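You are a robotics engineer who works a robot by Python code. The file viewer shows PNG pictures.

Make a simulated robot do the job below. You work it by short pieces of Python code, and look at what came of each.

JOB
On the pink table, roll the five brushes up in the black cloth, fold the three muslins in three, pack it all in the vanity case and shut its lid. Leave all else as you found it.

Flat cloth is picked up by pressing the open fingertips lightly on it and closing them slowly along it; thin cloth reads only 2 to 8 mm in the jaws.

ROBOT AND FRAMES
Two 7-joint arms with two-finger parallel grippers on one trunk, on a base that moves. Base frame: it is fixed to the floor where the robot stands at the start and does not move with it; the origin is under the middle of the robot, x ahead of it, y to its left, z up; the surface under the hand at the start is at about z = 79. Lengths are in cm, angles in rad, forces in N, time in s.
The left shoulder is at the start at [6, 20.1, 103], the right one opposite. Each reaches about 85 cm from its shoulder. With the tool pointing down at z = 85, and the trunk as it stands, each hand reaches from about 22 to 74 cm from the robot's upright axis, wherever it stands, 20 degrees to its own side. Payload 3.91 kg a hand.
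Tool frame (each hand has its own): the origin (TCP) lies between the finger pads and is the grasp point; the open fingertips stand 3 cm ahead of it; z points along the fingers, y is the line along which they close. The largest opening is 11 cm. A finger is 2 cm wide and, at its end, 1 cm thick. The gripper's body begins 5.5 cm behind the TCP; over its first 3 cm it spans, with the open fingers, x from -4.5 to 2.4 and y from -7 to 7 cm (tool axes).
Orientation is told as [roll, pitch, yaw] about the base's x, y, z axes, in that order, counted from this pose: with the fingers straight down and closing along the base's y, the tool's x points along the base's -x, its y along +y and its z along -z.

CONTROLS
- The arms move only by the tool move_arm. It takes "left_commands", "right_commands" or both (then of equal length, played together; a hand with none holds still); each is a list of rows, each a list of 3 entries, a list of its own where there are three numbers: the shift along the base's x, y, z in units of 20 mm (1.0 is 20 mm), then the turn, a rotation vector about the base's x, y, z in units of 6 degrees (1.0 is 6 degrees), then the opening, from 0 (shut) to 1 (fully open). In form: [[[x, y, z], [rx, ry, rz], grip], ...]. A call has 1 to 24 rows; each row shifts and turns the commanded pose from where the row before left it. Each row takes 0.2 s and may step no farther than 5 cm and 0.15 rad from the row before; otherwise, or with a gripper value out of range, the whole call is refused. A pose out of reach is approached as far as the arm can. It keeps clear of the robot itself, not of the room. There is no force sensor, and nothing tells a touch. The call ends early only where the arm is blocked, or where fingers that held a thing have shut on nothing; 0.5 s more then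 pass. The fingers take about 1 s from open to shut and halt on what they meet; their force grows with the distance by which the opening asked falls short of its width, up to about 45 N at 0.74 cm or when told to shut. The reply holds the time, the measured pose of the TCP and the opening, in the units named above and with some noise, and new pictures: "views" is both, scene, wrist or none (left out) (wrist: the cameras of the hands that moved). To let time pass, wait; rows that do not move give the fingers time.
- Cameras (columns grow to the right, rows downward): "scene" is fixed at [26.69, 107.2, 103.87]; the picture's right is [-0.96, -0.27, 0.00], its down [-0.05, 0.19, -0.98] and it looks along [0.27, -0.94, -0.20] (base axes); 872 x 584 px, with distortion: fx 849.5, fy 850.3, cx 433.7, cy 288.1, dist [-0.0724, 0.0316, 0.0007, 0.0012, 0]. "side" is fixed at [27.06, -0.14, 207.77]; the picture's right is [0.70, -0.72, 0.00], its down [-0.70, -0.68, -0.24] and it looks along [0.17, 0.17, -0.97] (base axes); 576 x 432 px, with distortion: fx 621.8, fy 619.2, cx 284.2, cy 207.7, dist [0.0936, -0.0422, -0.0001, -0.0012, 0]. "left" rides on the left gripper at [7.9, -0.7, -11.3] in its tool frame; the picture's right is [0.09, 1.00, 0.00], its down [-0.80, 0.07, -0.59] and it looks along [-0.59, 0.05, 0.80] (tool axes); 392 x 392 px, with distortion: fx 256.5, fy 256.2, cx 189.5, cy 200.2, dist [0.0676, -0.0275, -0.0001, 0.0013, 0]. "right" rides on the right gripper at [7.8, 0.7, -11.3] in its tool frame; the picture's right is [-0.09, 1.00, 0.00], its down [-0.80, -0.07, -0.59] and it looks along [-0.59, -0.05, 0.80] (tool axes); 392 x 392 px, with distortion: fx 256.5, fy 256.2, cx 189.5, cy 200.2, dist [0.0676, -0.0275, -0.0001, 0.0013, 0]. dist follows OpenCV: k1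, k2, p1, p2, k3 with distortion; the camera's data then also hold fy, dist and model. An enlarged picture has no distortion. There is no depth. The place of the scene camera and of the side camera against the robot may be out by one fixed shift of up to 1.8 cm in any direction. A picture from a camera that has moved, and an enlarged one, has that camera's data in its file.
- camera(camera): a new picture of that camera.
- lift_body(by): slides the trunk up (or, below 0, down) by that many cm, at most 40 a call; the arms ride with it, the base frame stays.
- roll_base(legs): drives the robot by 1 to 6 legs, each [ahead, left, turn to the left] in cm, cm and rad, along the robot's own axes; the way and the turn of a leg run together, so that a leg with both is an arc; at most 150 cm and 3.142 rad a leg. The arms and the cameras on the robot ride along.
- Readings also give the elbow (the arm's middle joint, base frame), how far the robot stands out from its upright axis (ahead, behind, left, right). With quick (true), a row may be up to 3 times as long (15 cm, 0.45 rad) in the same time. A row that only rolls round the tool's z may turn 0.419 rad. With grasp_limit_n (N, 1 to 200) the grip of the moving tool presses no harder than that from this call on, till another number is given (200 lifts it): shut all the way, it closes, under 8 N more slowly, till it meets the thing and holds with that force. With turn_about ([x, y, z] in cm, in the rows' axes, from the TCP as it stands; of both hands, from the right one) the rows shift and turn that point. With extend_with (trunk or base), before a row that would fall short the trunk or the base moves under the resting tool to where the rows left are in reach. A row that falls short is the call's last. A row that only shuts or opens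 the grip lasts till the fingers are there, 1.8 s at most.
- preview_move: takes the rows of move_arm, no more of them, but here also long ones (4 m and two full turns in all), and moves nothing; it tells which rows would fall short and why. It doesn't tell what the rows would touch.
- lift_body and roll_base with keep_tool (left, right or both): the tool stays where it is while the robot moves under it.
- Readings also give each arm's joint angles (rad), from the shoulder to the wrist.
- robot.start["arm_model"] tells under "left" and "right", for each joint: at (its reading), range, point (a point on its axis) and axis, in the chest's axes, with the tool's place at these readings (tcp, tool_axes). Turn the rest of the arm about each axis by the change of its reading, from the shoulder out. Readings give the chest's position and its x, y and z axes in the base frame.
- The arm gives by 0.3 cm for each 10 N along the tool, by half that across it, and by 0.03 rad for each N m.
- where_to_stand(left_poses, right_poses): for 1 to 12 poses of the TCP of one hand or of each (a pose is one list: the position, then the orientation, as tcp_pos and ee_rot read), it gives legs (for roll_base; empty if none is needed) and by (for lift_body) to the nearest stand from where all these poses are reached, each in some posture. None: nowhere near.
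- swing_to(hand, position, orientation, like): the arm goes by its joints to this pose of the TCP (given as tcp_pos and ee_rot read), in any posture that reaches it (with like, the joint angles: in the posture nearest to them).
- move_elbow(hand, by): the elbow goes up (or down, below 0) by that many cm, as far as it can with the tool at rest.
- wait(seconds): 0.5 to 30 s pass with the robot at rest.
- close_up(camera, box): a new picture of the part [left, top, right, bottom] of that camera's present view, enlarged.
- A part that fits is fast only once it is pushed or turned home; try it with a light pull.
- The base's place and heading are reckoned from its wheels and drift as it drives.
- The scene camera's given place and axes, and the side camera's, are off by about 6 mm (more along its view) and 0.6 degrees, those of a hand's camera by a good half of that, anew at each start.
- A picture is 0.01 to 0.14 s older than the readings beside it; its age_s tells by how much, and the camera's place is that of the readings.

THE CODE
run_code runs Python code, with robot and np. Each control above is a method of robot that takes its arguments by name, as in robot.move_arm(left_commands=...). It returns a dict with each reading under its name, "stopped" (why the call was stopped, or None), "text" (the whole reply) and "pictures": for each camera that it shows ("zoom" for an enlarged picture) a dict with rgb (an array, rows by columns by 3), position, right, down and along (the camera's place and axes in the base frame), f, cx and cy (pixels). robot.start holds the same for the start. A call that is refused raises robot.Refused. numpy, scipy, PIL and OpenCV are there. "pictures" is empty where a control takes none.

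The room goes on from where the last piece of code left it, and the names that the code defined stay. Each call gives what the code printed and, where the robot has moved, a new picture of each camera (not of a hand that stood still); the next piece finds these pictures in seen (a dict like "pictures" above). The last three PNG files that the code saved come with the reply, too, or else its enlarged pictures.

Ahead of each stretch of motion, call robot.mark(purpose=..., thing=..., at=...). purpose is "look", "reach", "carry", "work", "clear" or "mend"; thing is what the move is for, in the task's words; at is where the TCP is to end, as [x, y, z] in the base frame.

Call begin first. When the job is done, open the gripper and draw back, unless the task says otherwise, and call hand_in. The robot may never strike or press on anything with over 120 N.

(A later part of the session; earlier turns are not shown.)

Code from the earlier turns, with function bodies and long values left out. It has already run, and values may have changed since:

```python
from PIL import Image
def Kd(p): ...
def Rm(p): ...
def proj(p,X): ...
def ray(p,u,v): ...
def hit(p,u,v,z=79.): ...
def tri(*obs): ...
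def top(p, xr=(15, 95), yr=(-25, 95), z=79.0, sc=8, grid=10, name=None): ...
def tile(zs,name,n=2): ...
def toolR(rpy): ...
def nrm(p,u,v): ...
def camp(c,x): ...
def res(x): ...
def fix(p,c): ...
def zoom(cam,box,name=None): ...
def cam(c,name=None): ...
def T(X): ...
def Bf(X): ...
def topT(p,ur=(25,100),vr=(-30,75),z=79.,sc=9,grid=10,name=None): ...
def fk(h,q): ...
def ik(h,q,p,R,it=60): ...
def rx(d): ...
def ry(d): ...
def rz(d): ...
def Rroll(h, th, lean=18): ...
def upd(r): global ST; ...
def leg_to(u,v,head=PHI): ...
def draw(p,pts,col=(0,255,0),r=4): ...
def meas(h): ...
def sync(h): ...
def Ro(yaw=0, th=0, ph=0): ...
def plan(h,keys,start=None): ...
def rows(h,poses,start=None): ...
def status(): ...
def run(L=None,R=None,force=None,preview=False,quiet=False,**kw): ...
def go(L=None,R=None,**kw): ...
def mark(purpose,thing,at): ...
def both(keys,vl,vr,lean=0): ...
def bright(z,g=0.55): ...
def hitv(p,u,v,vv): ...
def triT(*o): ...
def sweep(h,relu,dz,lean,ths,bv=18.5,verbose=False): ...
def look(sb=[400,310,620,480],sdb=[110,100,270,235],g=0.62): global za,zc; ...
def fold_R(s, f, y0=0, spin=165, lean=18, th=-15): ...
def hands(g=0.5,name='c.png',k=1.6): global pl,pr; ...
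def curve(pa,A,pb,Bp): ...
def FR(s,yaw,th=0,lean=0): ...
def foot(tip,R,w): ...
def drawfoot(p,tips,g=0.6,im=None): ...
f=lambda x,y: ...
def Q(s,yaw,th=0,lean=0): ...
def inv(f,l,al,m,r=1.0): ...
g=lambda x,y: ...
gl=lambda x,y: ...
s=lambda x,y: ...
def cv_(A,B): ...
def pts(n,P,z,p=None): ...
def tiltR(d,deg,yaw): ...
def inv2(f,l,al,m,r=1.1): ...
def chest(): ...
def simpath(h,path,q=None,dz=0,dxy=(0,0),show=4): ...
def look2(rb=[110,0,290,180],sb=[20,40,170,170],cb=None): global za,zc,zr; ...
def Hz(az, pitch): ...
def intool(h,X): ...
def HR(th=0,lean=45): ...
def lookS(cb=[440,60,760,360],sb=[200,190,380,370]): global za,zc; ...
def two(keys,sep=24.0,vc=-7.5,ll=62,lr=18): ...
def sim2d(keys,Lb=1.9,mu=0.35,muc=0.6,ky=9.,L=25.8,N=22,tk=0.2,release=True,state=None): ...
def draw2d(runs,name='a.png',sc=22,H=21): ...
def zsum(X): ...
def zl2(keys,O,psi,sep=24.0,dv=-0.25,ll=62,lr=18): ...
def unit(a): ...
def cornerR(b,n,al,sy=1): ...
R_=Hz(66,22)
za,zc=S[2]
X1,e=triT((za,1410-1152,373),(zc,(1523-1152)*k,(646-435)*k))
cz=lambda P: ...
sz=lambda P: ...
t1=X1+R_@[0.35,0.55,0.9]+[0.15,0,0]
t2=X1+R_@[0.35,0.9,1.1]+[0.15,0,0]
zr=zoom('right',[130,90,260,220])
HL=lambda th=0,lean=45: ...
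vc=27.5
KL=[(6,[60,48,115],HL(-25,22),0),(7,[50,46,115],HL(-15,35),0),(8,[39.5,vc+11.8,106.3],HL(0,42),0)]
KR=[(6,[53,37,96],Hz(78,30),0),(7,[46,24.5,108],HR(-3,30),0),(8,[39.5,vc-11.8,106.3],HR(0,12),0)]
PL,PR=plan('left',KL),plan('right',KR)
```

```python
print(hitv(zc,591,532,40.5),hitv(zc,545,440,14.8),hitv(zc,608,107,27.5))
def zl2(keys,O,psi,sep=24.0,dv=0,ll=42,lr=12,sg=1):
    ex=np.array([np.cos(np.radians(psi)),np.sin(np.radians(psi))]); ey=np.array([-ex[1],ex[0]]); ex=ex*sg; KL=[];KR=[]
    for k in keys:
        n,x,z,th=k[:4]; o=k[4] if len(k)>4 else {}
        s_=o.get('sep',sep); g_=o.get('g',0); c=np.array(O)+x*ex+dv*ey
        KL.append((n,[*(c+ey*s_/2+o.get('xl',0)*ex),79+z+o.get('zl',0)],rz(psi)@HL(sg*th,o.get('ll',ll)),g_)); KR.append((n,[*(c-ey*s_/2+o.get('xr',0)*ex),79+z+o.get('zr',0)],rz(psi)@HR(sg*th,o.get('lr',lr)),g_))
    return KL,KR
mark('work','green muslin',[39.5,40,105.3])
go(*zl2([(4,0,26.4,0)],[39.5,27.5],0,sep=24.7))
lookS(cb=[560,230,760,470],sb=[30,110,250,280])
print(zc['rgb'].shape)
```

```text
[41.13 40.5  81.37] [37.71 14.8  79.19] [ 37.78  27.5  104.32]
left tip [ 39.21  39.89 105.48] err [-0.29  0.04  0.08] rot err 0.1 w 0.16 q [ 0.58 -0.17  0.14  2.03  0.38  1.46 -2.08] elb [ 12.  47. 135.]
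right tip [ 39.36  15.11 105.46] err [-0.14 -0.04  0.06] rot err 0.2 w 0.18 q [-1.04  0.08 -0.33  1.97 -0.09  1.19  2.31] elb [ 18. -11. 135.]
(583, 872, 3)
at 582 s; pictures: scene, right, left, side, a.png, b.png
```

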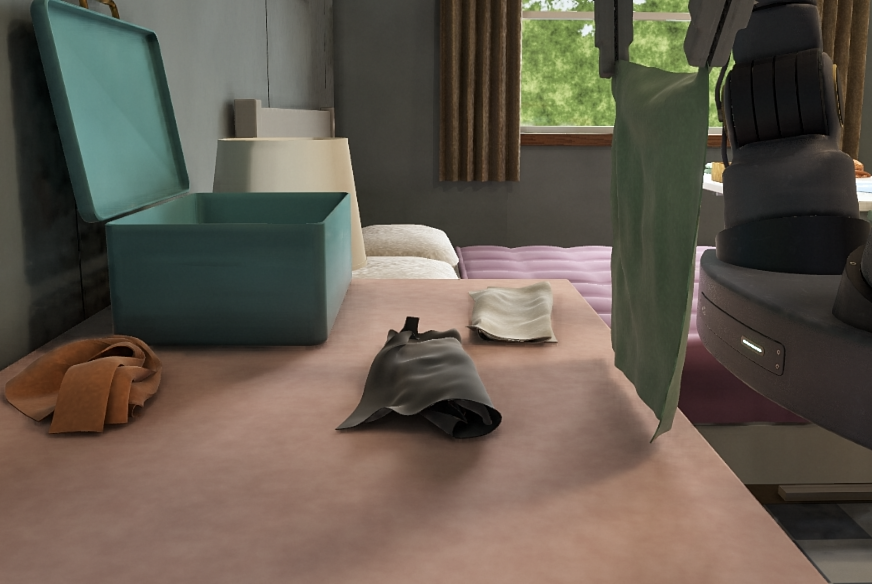

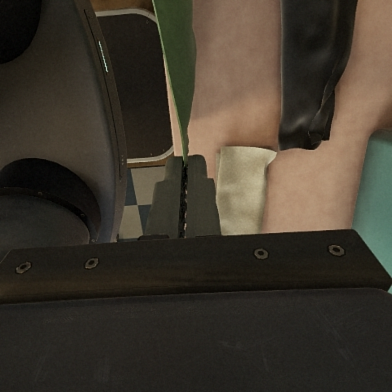

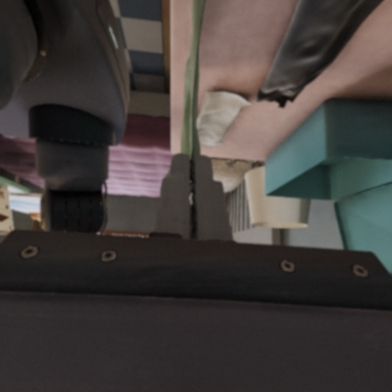

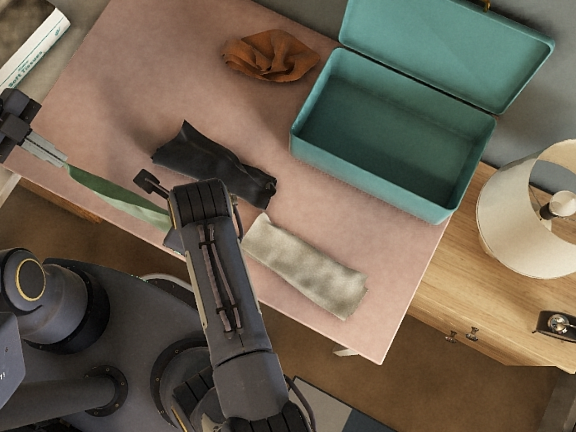

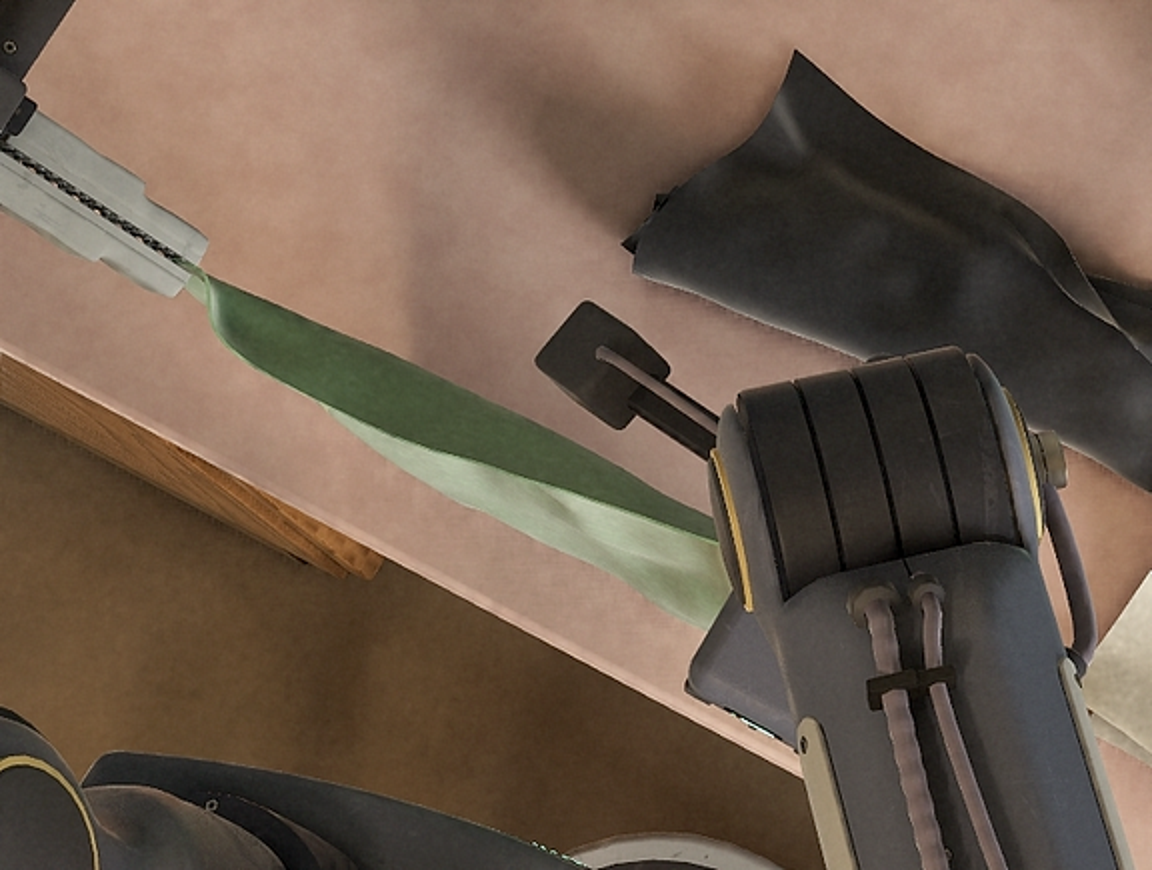

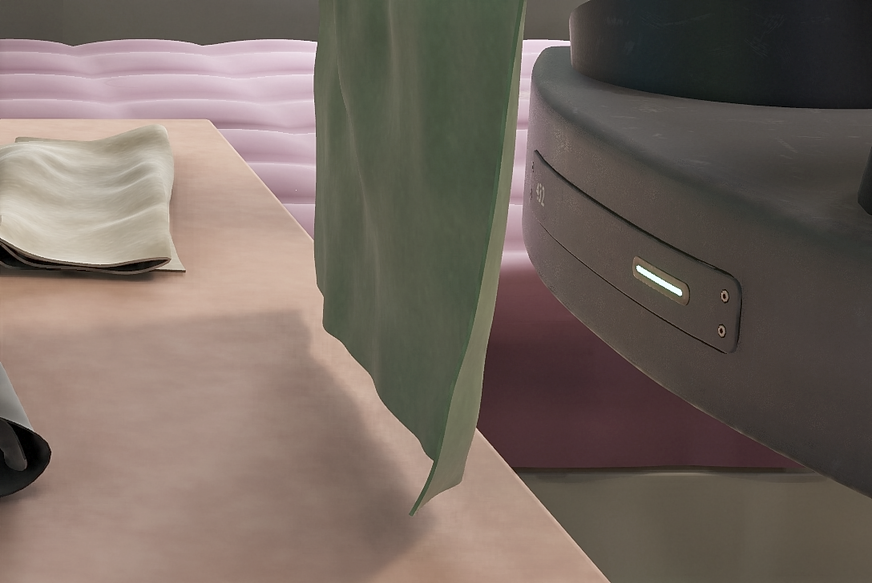

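```python
print(hitv(zc,412,515,40.5),hitv(zc,325,330,14.8))
K=zl2([(5,-6.8,26.2,8),(3,-6.8,22.3,8),(7,2.0,21.5,3),(5,7.0,19.0,0)],[39.5,27.5],0,sep=24.85)
PL,PR=plan('left',K[0]),plan('right',K[1])
print(simpath('left',PL,show=4)[1],simpath('right',PR,show=4)[1])
r=go(*K,preview=True)
```

```text
[41.48 40.5  80.44] [38.1  14.8  78.02]
3 [ 33.  40. 105.] q [ 0.64 -0.3   0.06  2.11  0.3   1.62 -2.13] e 0.000 elb [ 10.  42. 135.] wr [ 35.  56. 123.]
7 [ 33.  40. 101.] q [ 0.66 -0.23  0.03  2.19  0.27  1.5  -2.19] e 0.001 elb [ 12.  44. 136.] wr [ 35.  56. 119.]
11 [ 37.  40. 101.] q [ 0.63 -0.13  0.07  2.12  0.32  1.42 -2.17] e 0.000 elb [ 14.  46. 135.] wr [ 39.  56. 118.]
15 [ 43.  40. 100.] q [ 0.59  0.01  0.12  2.01  0.35  1.34 -2.13] e 0.001 elb [ 18.  49. 135.] wr [ 43.  56. 118.]
19 [46. 40. 98.] q [ 0.57  0.13  0.14  1.95  0.36  1.24 -2.15] e 0.000 elb [ 22.  50. 134.] wr [ 46.  56. 115.]
3 [ 33.  15. 105.] q [-1.12  0.02 -0.25  2.03 -0.01  1.27  2.47] e 0.000 elb [ 18. -14. 134.] wr [ 36.  10. 128.]
7 [ 33.  15. 101.] q [-1.1   0.06 -0.27  2.14  0.01  1.15  2.42] e 0.001 elb [ 18. -13. 135.] wr [ 36.  10. 124.]
11 [ 37.  15. 101.] q [-1.05  0.13 -0.31  2.07 -0.02  1.11  2.33] e 0.000 elb [ 20. -11. 135.] wr [ 39.  10. 124.]
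15 [ 43.  15. 100.] q [-0.97  0.24 -0.36  1.97 -0.02  1.06  2.2 ] e 0.001 elb [ 22.  -9. 136.] wr [ 44.  10. 123.]
19 [46. 15. 98.] q [-0.9   0.33 -0.38  1.93 -0.02  0.97  2.11] e 0.000 elb [ 24.  -6. 135.] wr [ 46.  10. 121.]
0.3740538006269343 0.5146802877646932
left rows 20 max step 1.81 0.028
right rows 20 max step 1.81 0.028
every row is in reach
at 582 s; pictures: scene, side
```

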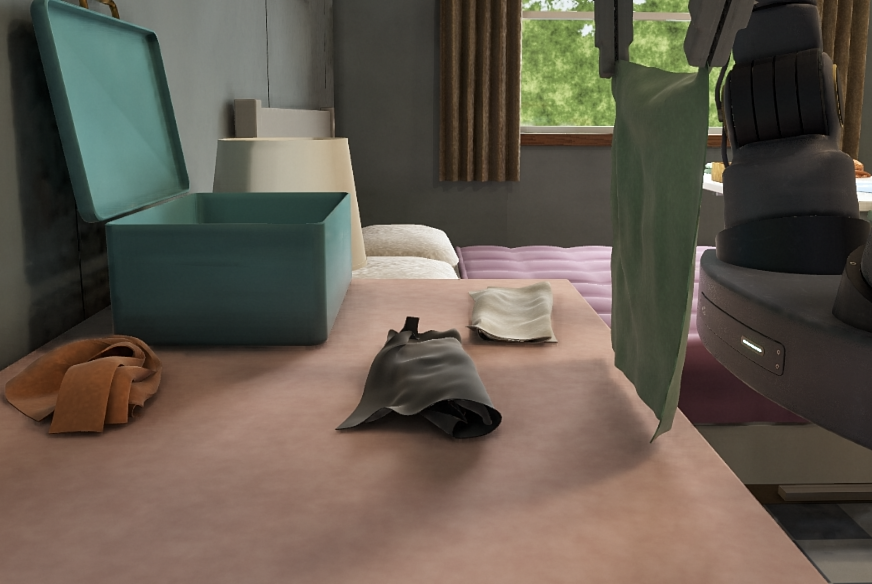

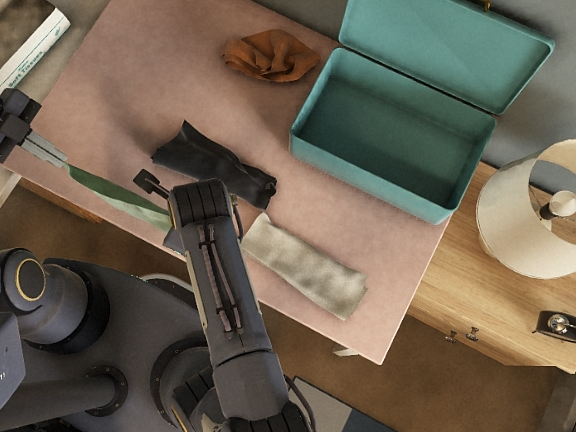

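```python
K=zl2([(6,-6.8,26.6,8),(3,-6.8,22.3,8),(7,2.0,21.5,3),(5,7.0,19.0,0)],[39.5,27.5],0,sep=24.85)
mark('work','green muslin',K[0][-1][1])
go(*K)
lookS(cb=[500,220,740,470],sb=[30,110,250,280]); hands(0.8,k=2.2)
```

```text
left tip [46.31 39.93 98.04] err [-0.19  0.01  0.04] rot err 0.4 w 0.16 q [ 0.57  0.15  0.19  1.96  0.36  1.2  -2.1 ] elb [ 21.  52. 134.]
right tip [46.44 15.1  98.06] err [-0.06  0.02  0.06] rot err 0.2 w 0.18 q [-0.88  0.34 -0.41  1.94  0.01  0.96  2.04] elb [ 24.  -5. 136.]
at 587 s; pictures: scene, right, left, side, a.png, b.png, c.png
```

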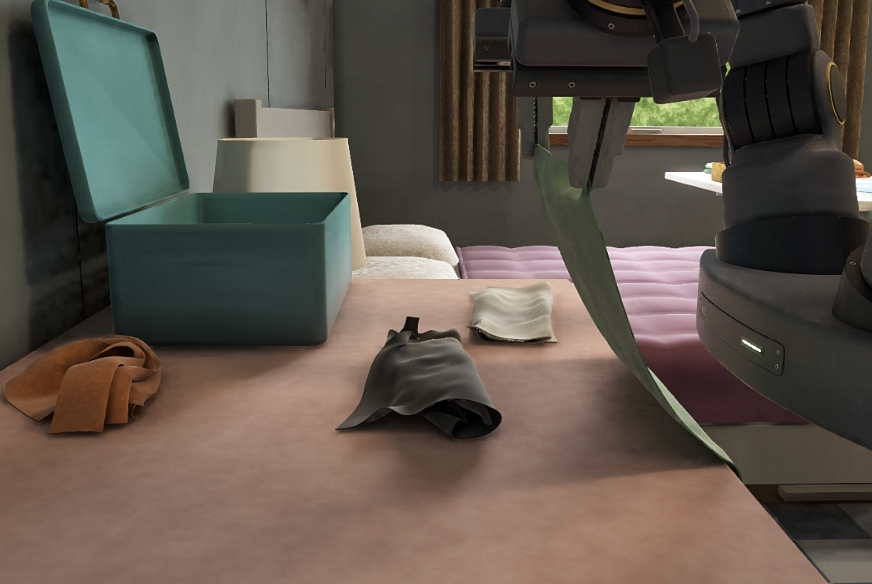

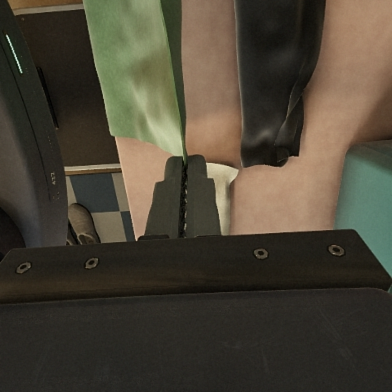

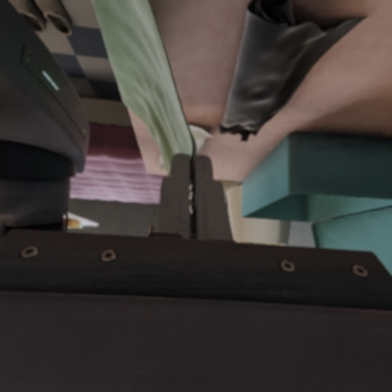

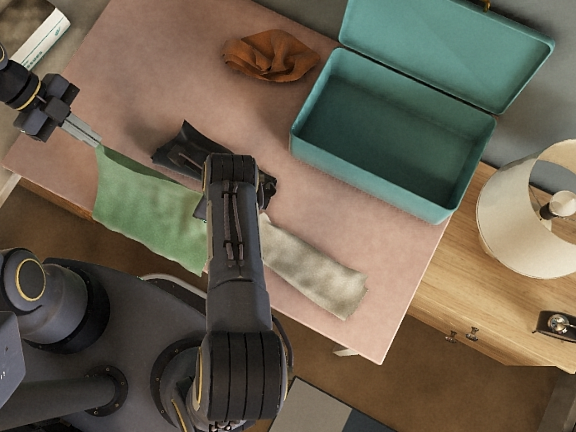

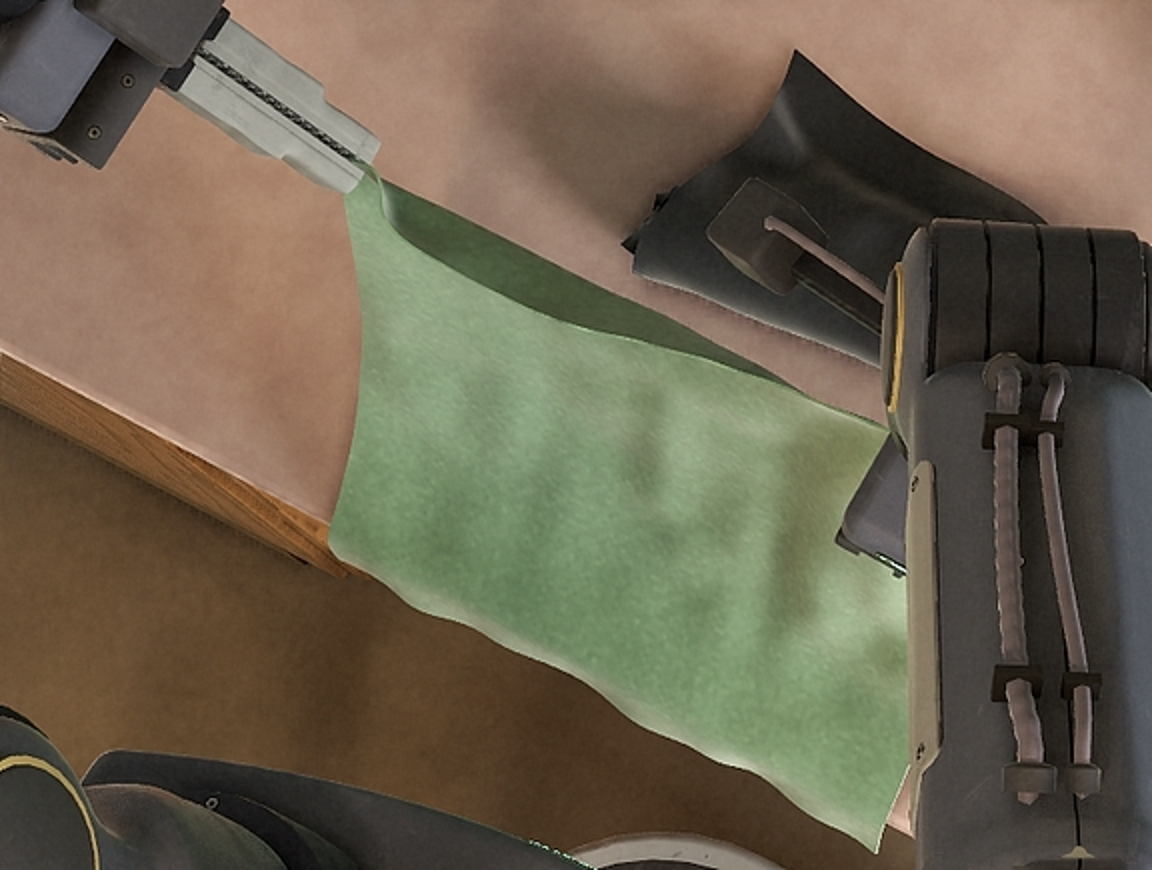

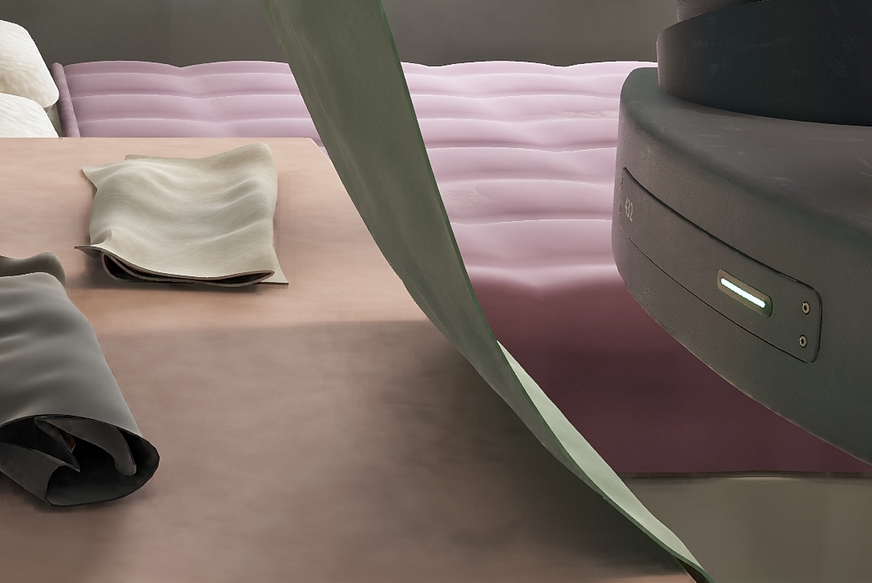

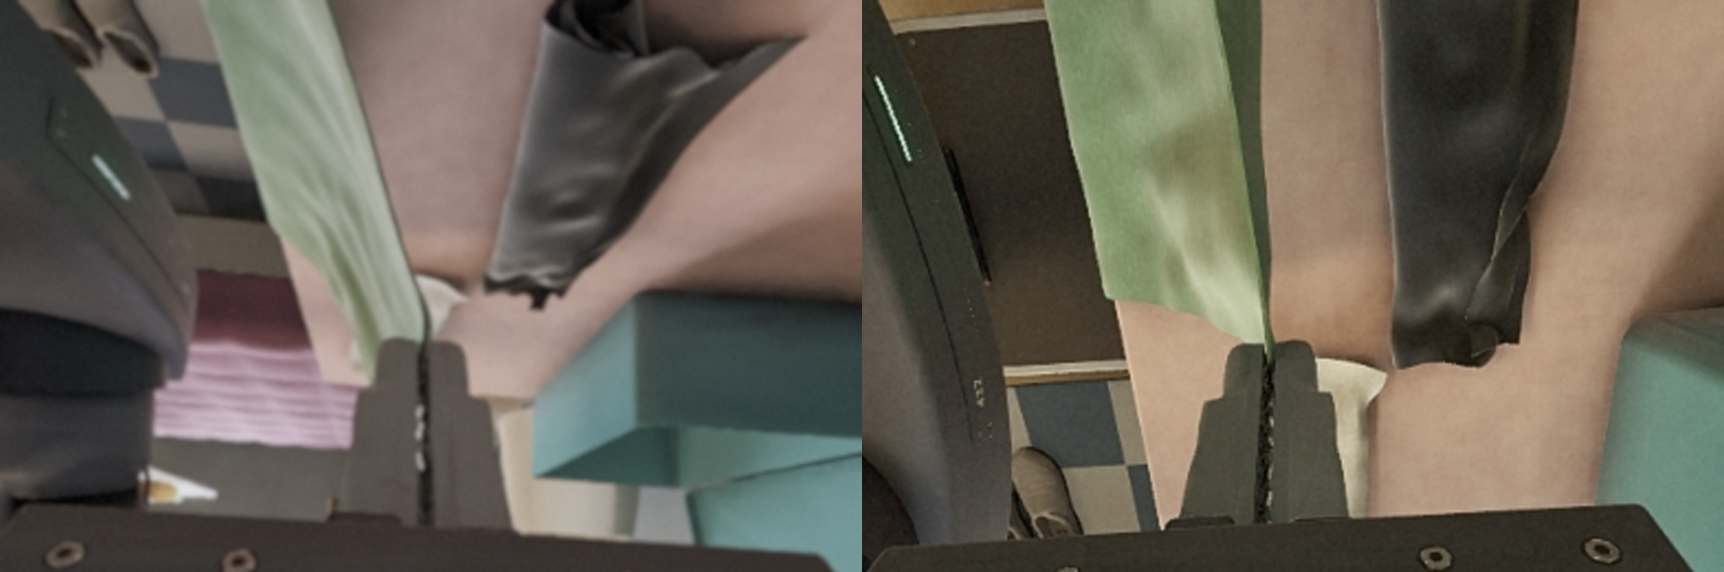

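```python
go(*zl2([(5,9.3,21.6,0)],[39.5,27.5],0,sep=25.0))
lookS(cb=[500,240,760,490],sb=[30,110,250,280])
```

```text
left tip [ 48.55  39.98 100.65] err [-0.25 -0.02  0.05] rot err 0.3 w 0.16 q [ 0.54  0.16  0.21  1.86  0.35  1.27 -2.02] elb [ 22.  52. 133.]
right tip [ 48.7   14.96 100.72] err [-0.1  -0.04  0.12] rot err 0.2 w 0.18 q [-0.86  0.35 -0.41  1.82  0.01  1.06  2.02] elb [ 24.  -5. 136.]
at 589 s; pictures: scene, right, left, side, a.png, b.png
```

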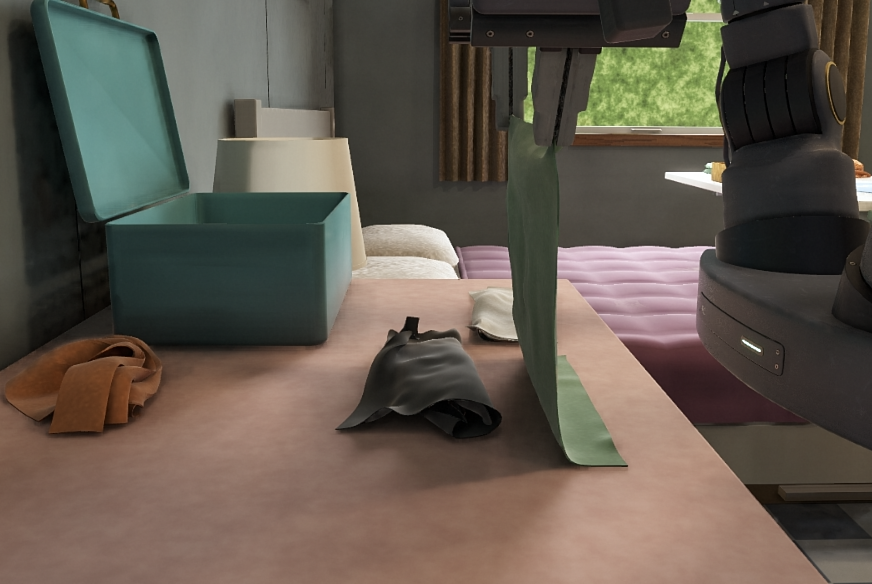

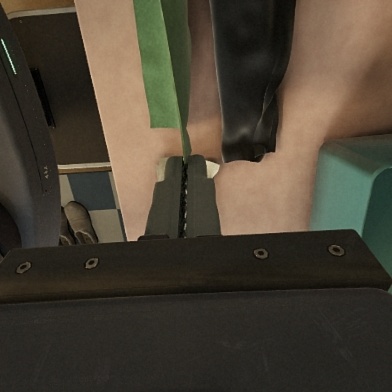

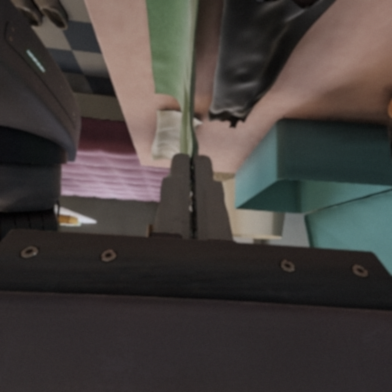

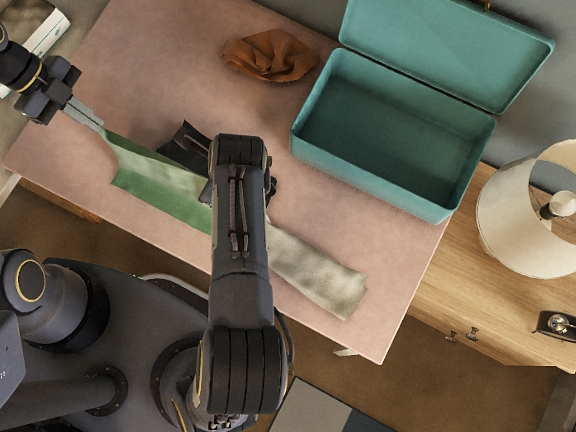

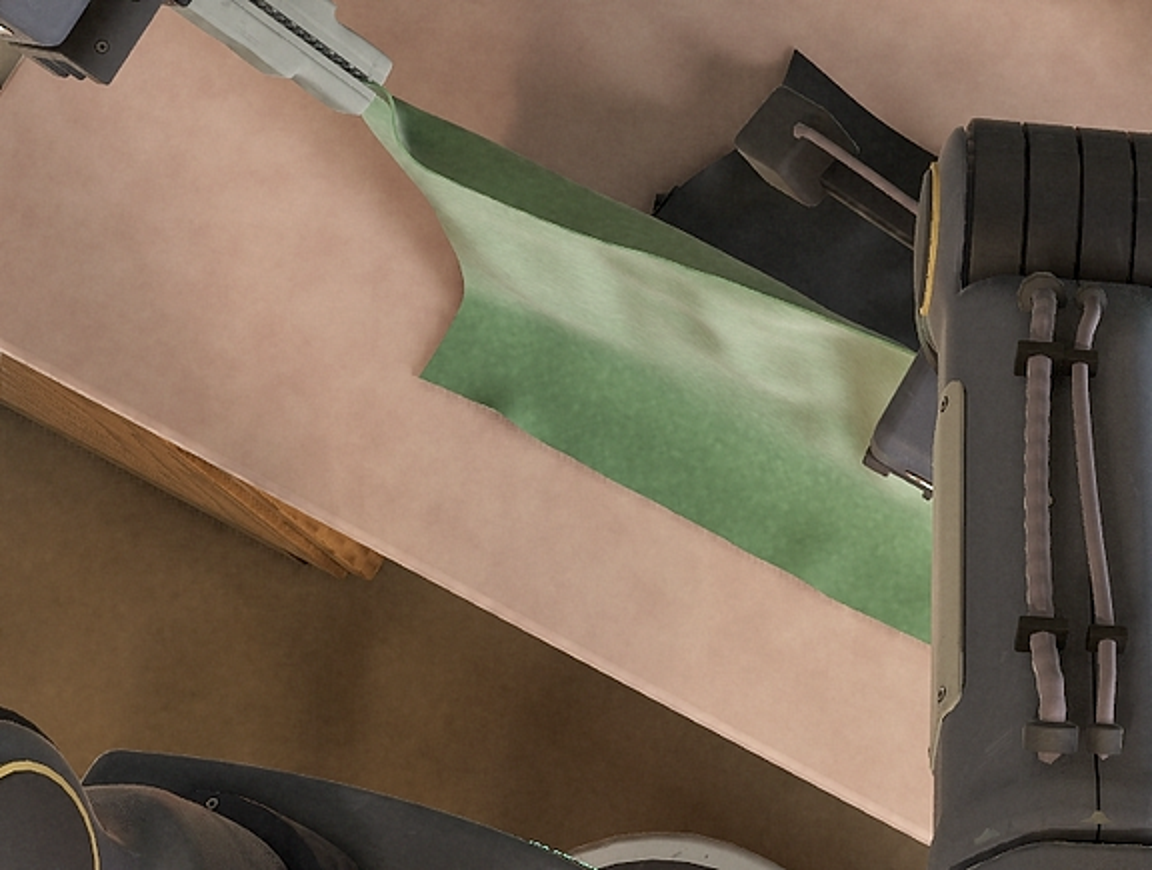

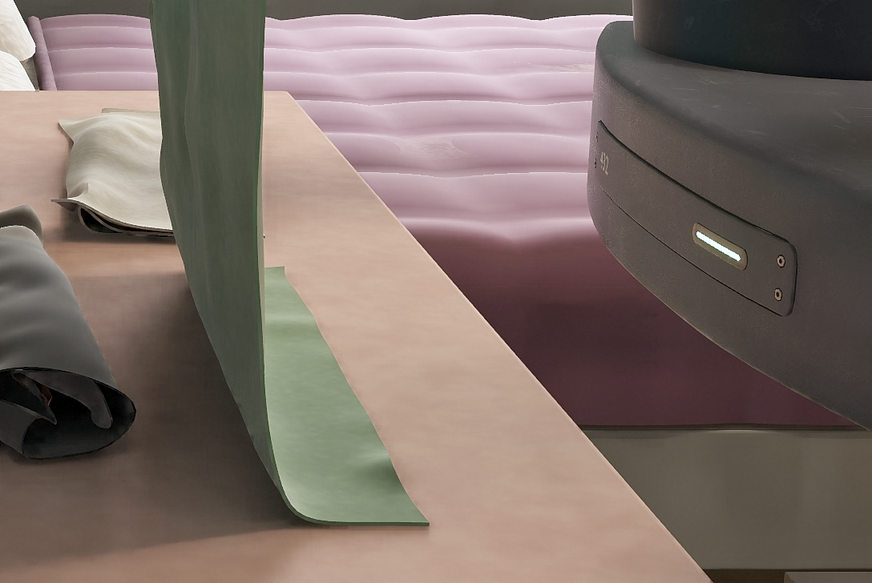

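```python
pts('hem',np.array([(419,375),(600,475),(930,645)])/2,79.15); pts('hem sc',[(428,524),(284,267)],79.15,p=zc)
go(*zl2([(5,4.6,21.3,0),(4,6.8,18.4,0)],[39.5,27.5],0,sep=25.0))
lookS(cb=[500,240,760,490],sb=[30,110,250,280])
```

```text
hem [(43.2, 41.2), (43.0, 32.3), (43.1, 16.7)]
hem sc [(43.2, 41.3), (42.9, 14.7)]
left tip [46.08 40.04 97.44] err [-0.22  0.04  0.04] rot err 0.2 w 0.16 q [ 0.57  0.16  0.18  1.97  0.35  1.19 -2.12] elb [ 21.  52. 133.]
right tip [46.23 14.93 97.48] err [-0.07 -0.07  0.08] rot err 0.2 w 0.18 q [-0.87  0.34 -0.41  1.96  0.01  0.94  2.04] elb [ 24.  -5. 136.]
at 592 s; pictures: scene, right, left, side, a.png, b.png
```

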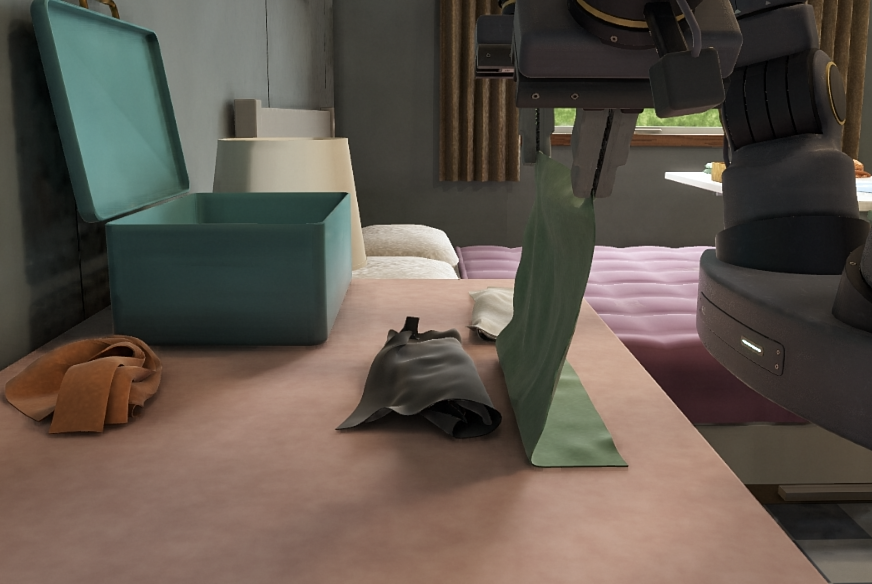

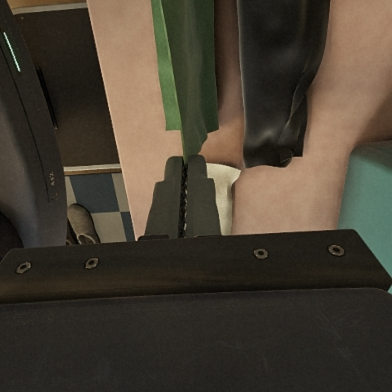

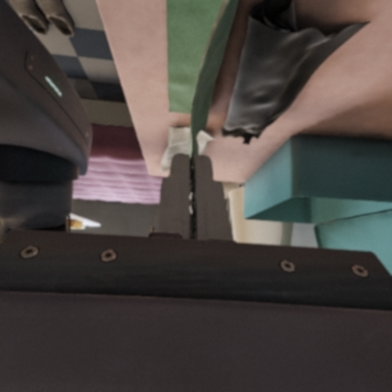

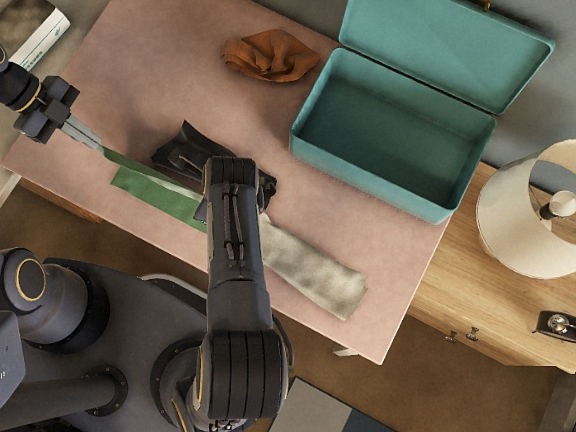

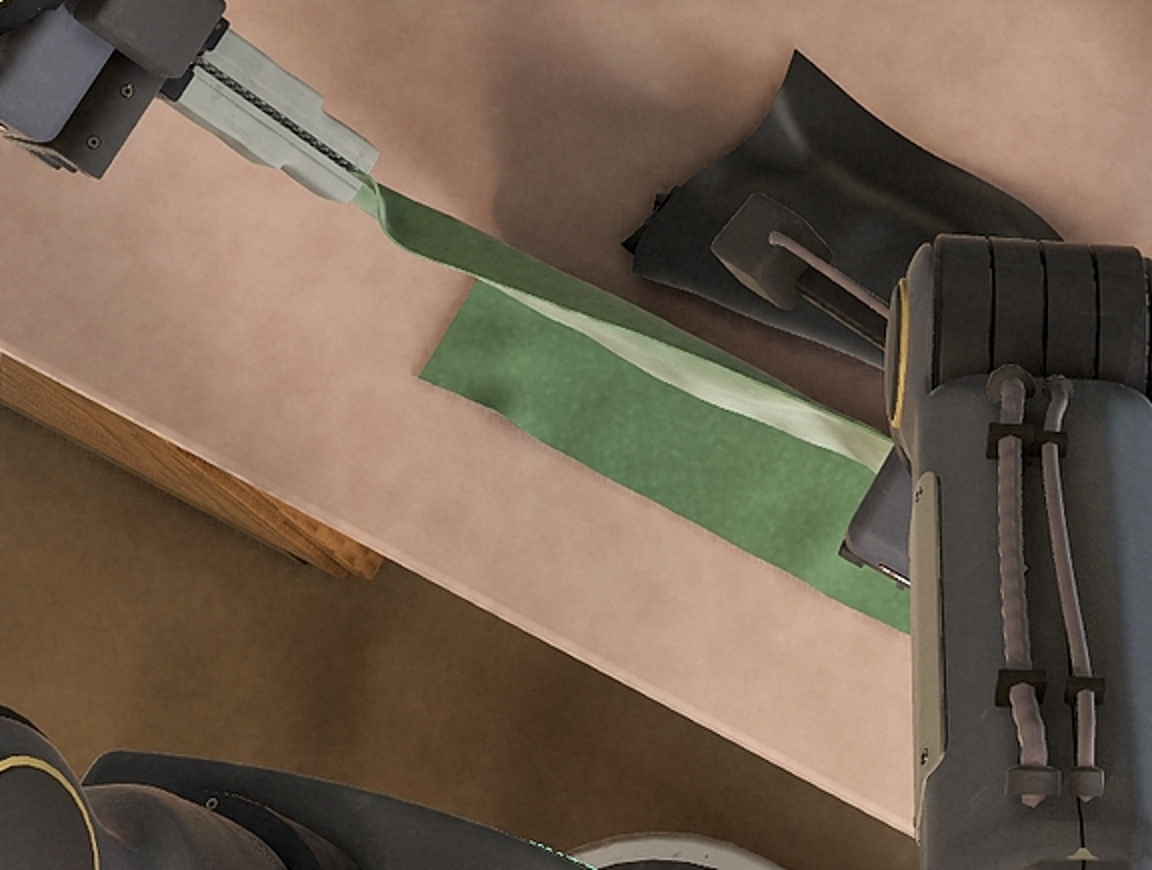

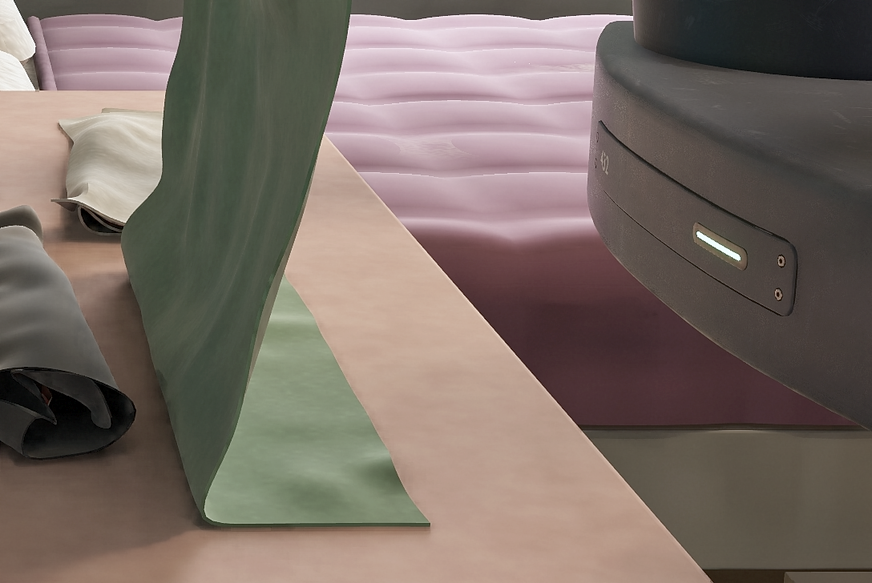

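```python
O=[43.05,28.0]
K=zl2([(3,1.6,15.3,0,dict(zl=-0.3)),(5,-0.8,9.4,0,dict(zl=-0.3))],O,-0.5,sep=25.0,dv=-0.25)
mark('work','green muslin',K[0][-1][1])
go(*K)
lookS(cb=[480,290,700,490],sb=[70,130,250,270]); hands(0.8,k=2.2)
```

```text
left tip [42.09 40.22 88.21] err [-0.27 -0.04  0.11] rot err 0.5 w 0.16 q [ 0.71  0.3   0.16  2.15  0.35  0.93 -2.36] elb [ 24.  55. 131.]
right tip [42.06 15.22 88.49] err [-0.08 -0.04  0.09] rot err 0.2 w 0.18 q [-0.84  0.46 -0.37  2.2   0.06  0.58  2.02] elb [ 26.  -2. 135.]
at 595 s; pictures: scene, right, left, side, a.png, b.png, c.png
```

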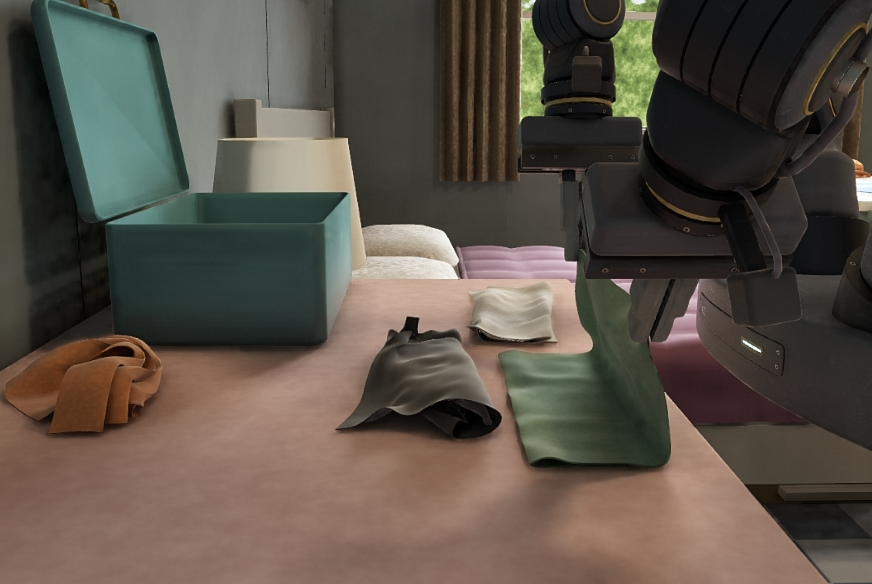

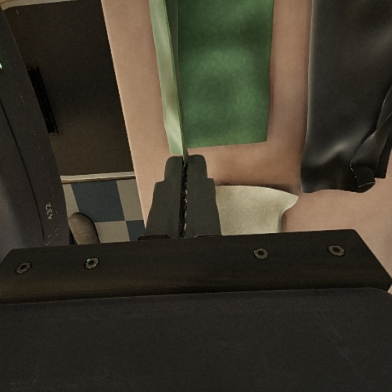

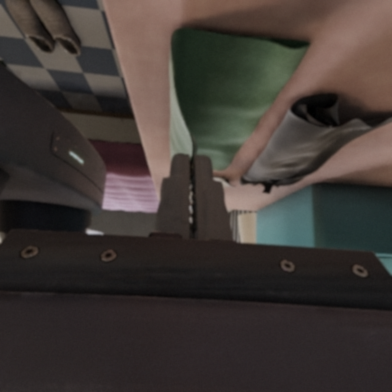

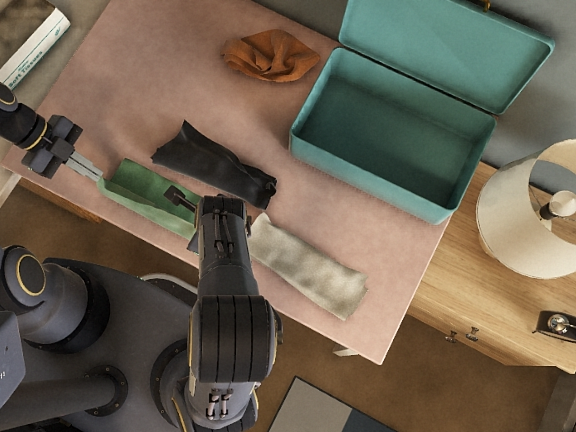

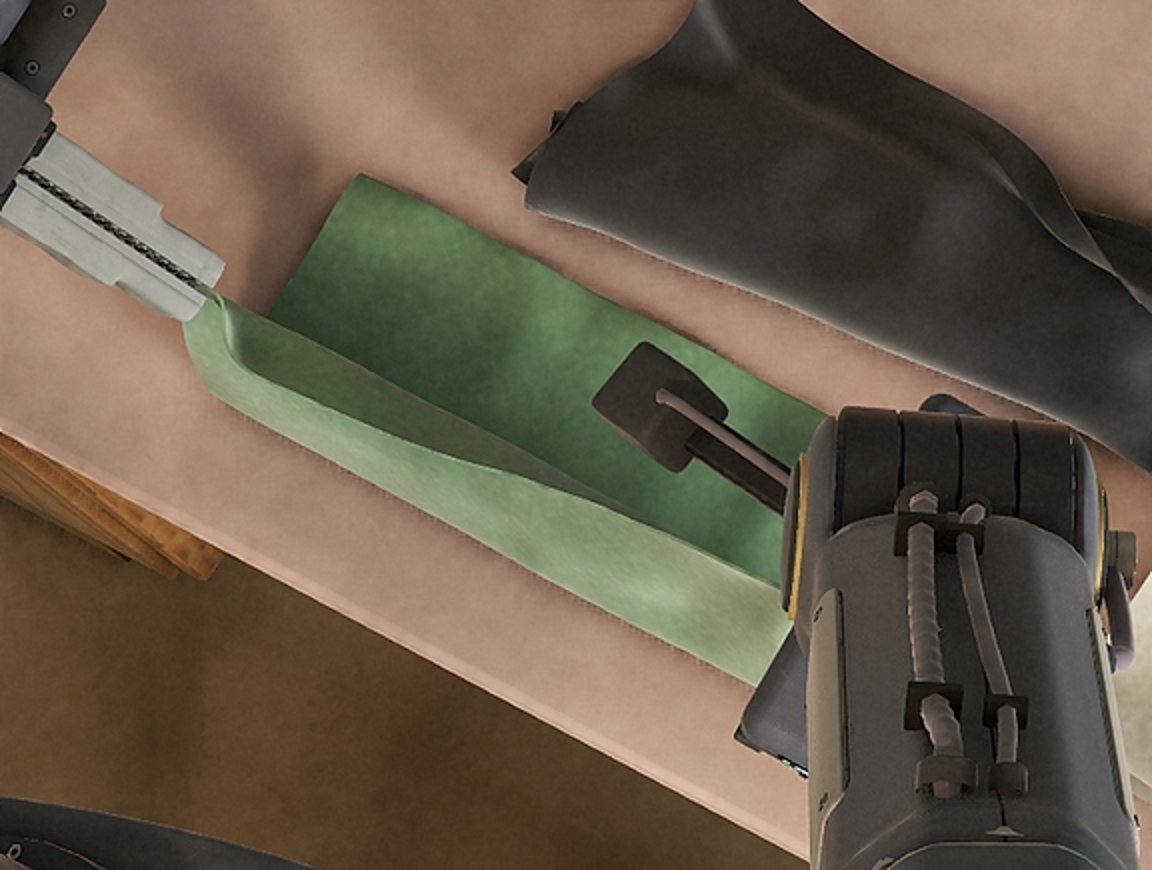

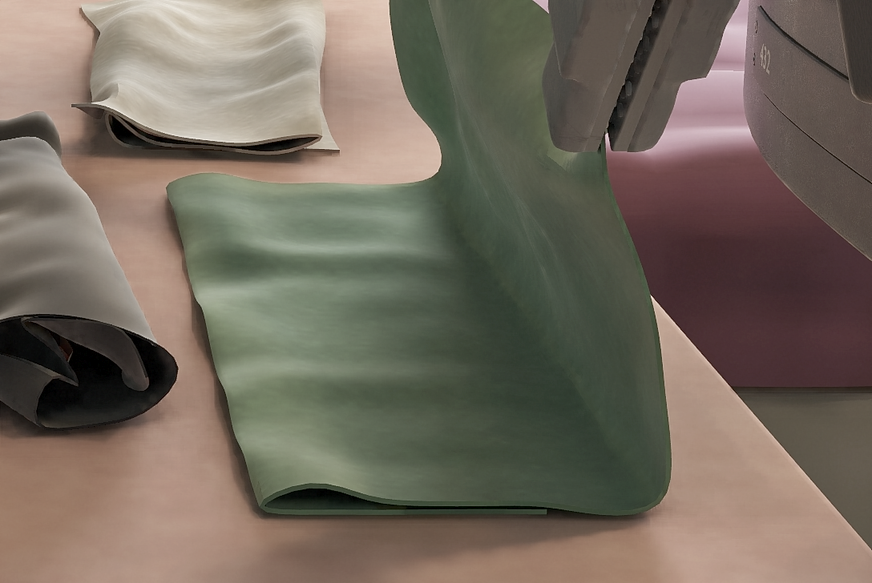

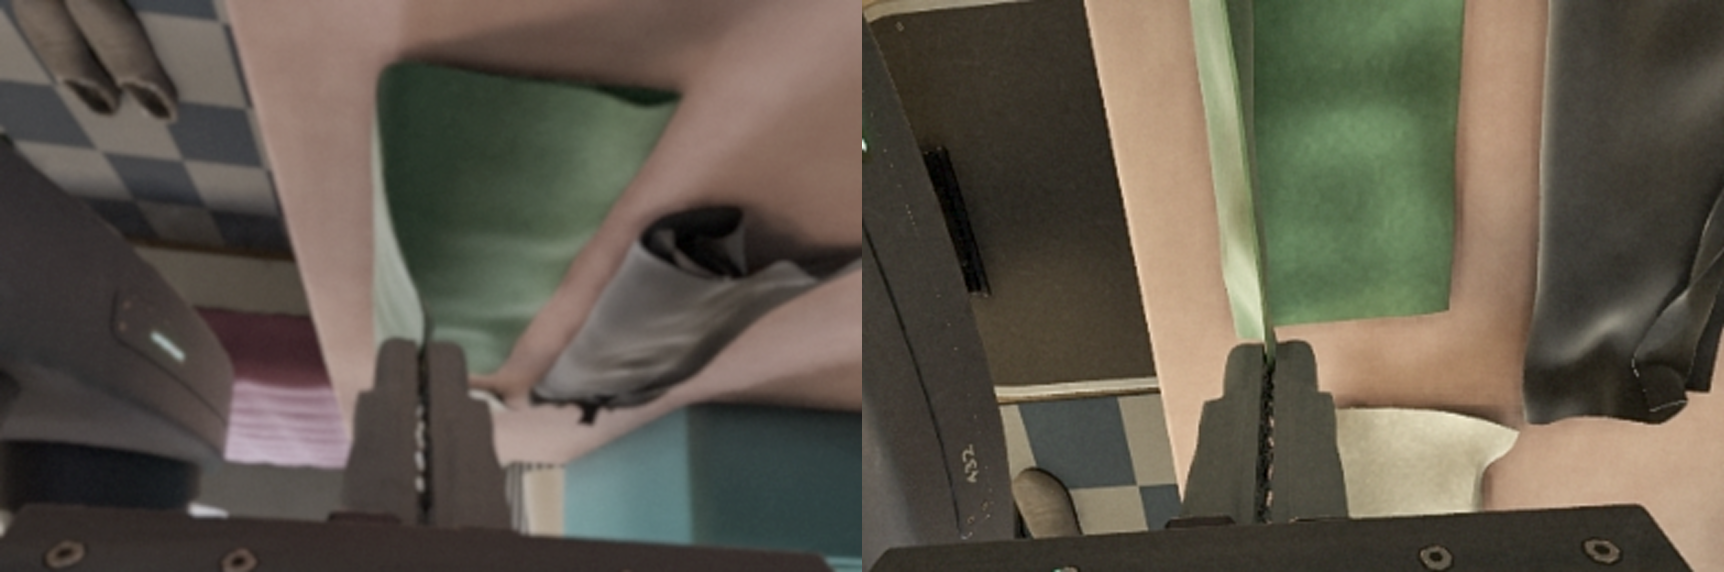

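```python
E=np.array([hitv(zc,*q,41.3)[[0,2]] for q in [(547,512),(262,510),(310,487),(400,503),(620,516),(660,503),(670,460),(650,290),(607,170)]]); print(E.T, np.cumsum(np.linalg.norm(np.diff(E,axis=0),axis=1)))
pts('fold1 R',[(168,190)],79.6,p=zc)
S1=[(0,-1.5,25.5),(3,-0.5,25.3),(6,2,24.9),(5,5.7,21.6)]
act=[(5,1.0,21.3),(4,3.2,18.4),(3,1.6,15.1),(5,-0.8,9.2)]
m1=[(4,3,16.3),(5,8.6,17.0),(4,3,14.8),(4,-0.5,9.2)]
m2=[(4,3,16.3),(5,9.0,16.5),(4,3,14.0),(4,-0.3,9.0)]
fin=[(4,4.8,6.5,8),(4,7.0,2.6,15)]
runs=[sim2d(S1+act+m+fin,L=25.3,mu=0.5,Lb=Lb,ky=ky_) for m,Lb,ky_ in(([],1.7,0.8),(m1,1.7,0.8),(m2,1.7,0.8),([],1.5,1.2),(m1,1.5,1.2),(m2,1.5,1.2))]
for r_ in runs: print(zsum(r_[-1]),'| after actual:',zsum(r_[6]))
draw2d([r_[6:] for r_ in runs])
```

```text
[[43.1  49.61 48.53 46.47 41.43 40.53 40.36 41.04 42.15]
 [79.12 79.2  79.75 79.35 79.02 79.33 80.37 84.41 87.19]] [ 6.51  7.72  9.82 14.87 15.82 16.87 20.97 23.97]
fold1 R [(49.6, 16.4)]
hem -0.6 fold1 7.4 fold2 -0.6 end 8.3 top 0.9 | after actual: hem -0.6 fold1 7.4 fold2 -1.7 end -0.8 top 9.2
hem -0.6 fold1 7.4 fold2 -0.6 end 8.3 top 0.9 | after actual: hem -0.6 fold1 7.4 fold2 -1.7 end -0.8 top 9.2
hem -0.6 fold1 7.5 fold2 -0.6 end 8.4 top 0.9 | after actual: hem -0.6 fold1 7.4 fold2 -1.7 end -0.8 top 9.2
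hem -1.1 fold1 8.1 fold2 0.1 end 8.1 top 0.7 | after actual: hem -1.1 fold1 8.1 fold2 -0.6 end -0.8 top 9.2
hem -1.2 fold1 8.0 fold2 -0.0 end 8.0 top 0.7 | after actual: hem -1.1 fold1 8.1 fold2 -0.7 end -0.8 top 9.2
hem -1.2 fold1 8.0 fold2 -0.0 end 8.0 top 0.7 | after actual: hem -1.1 fold1 8.1 fold2 -0.7 end -0.8 top 9.2
at 595 s; pictures: a.png
```

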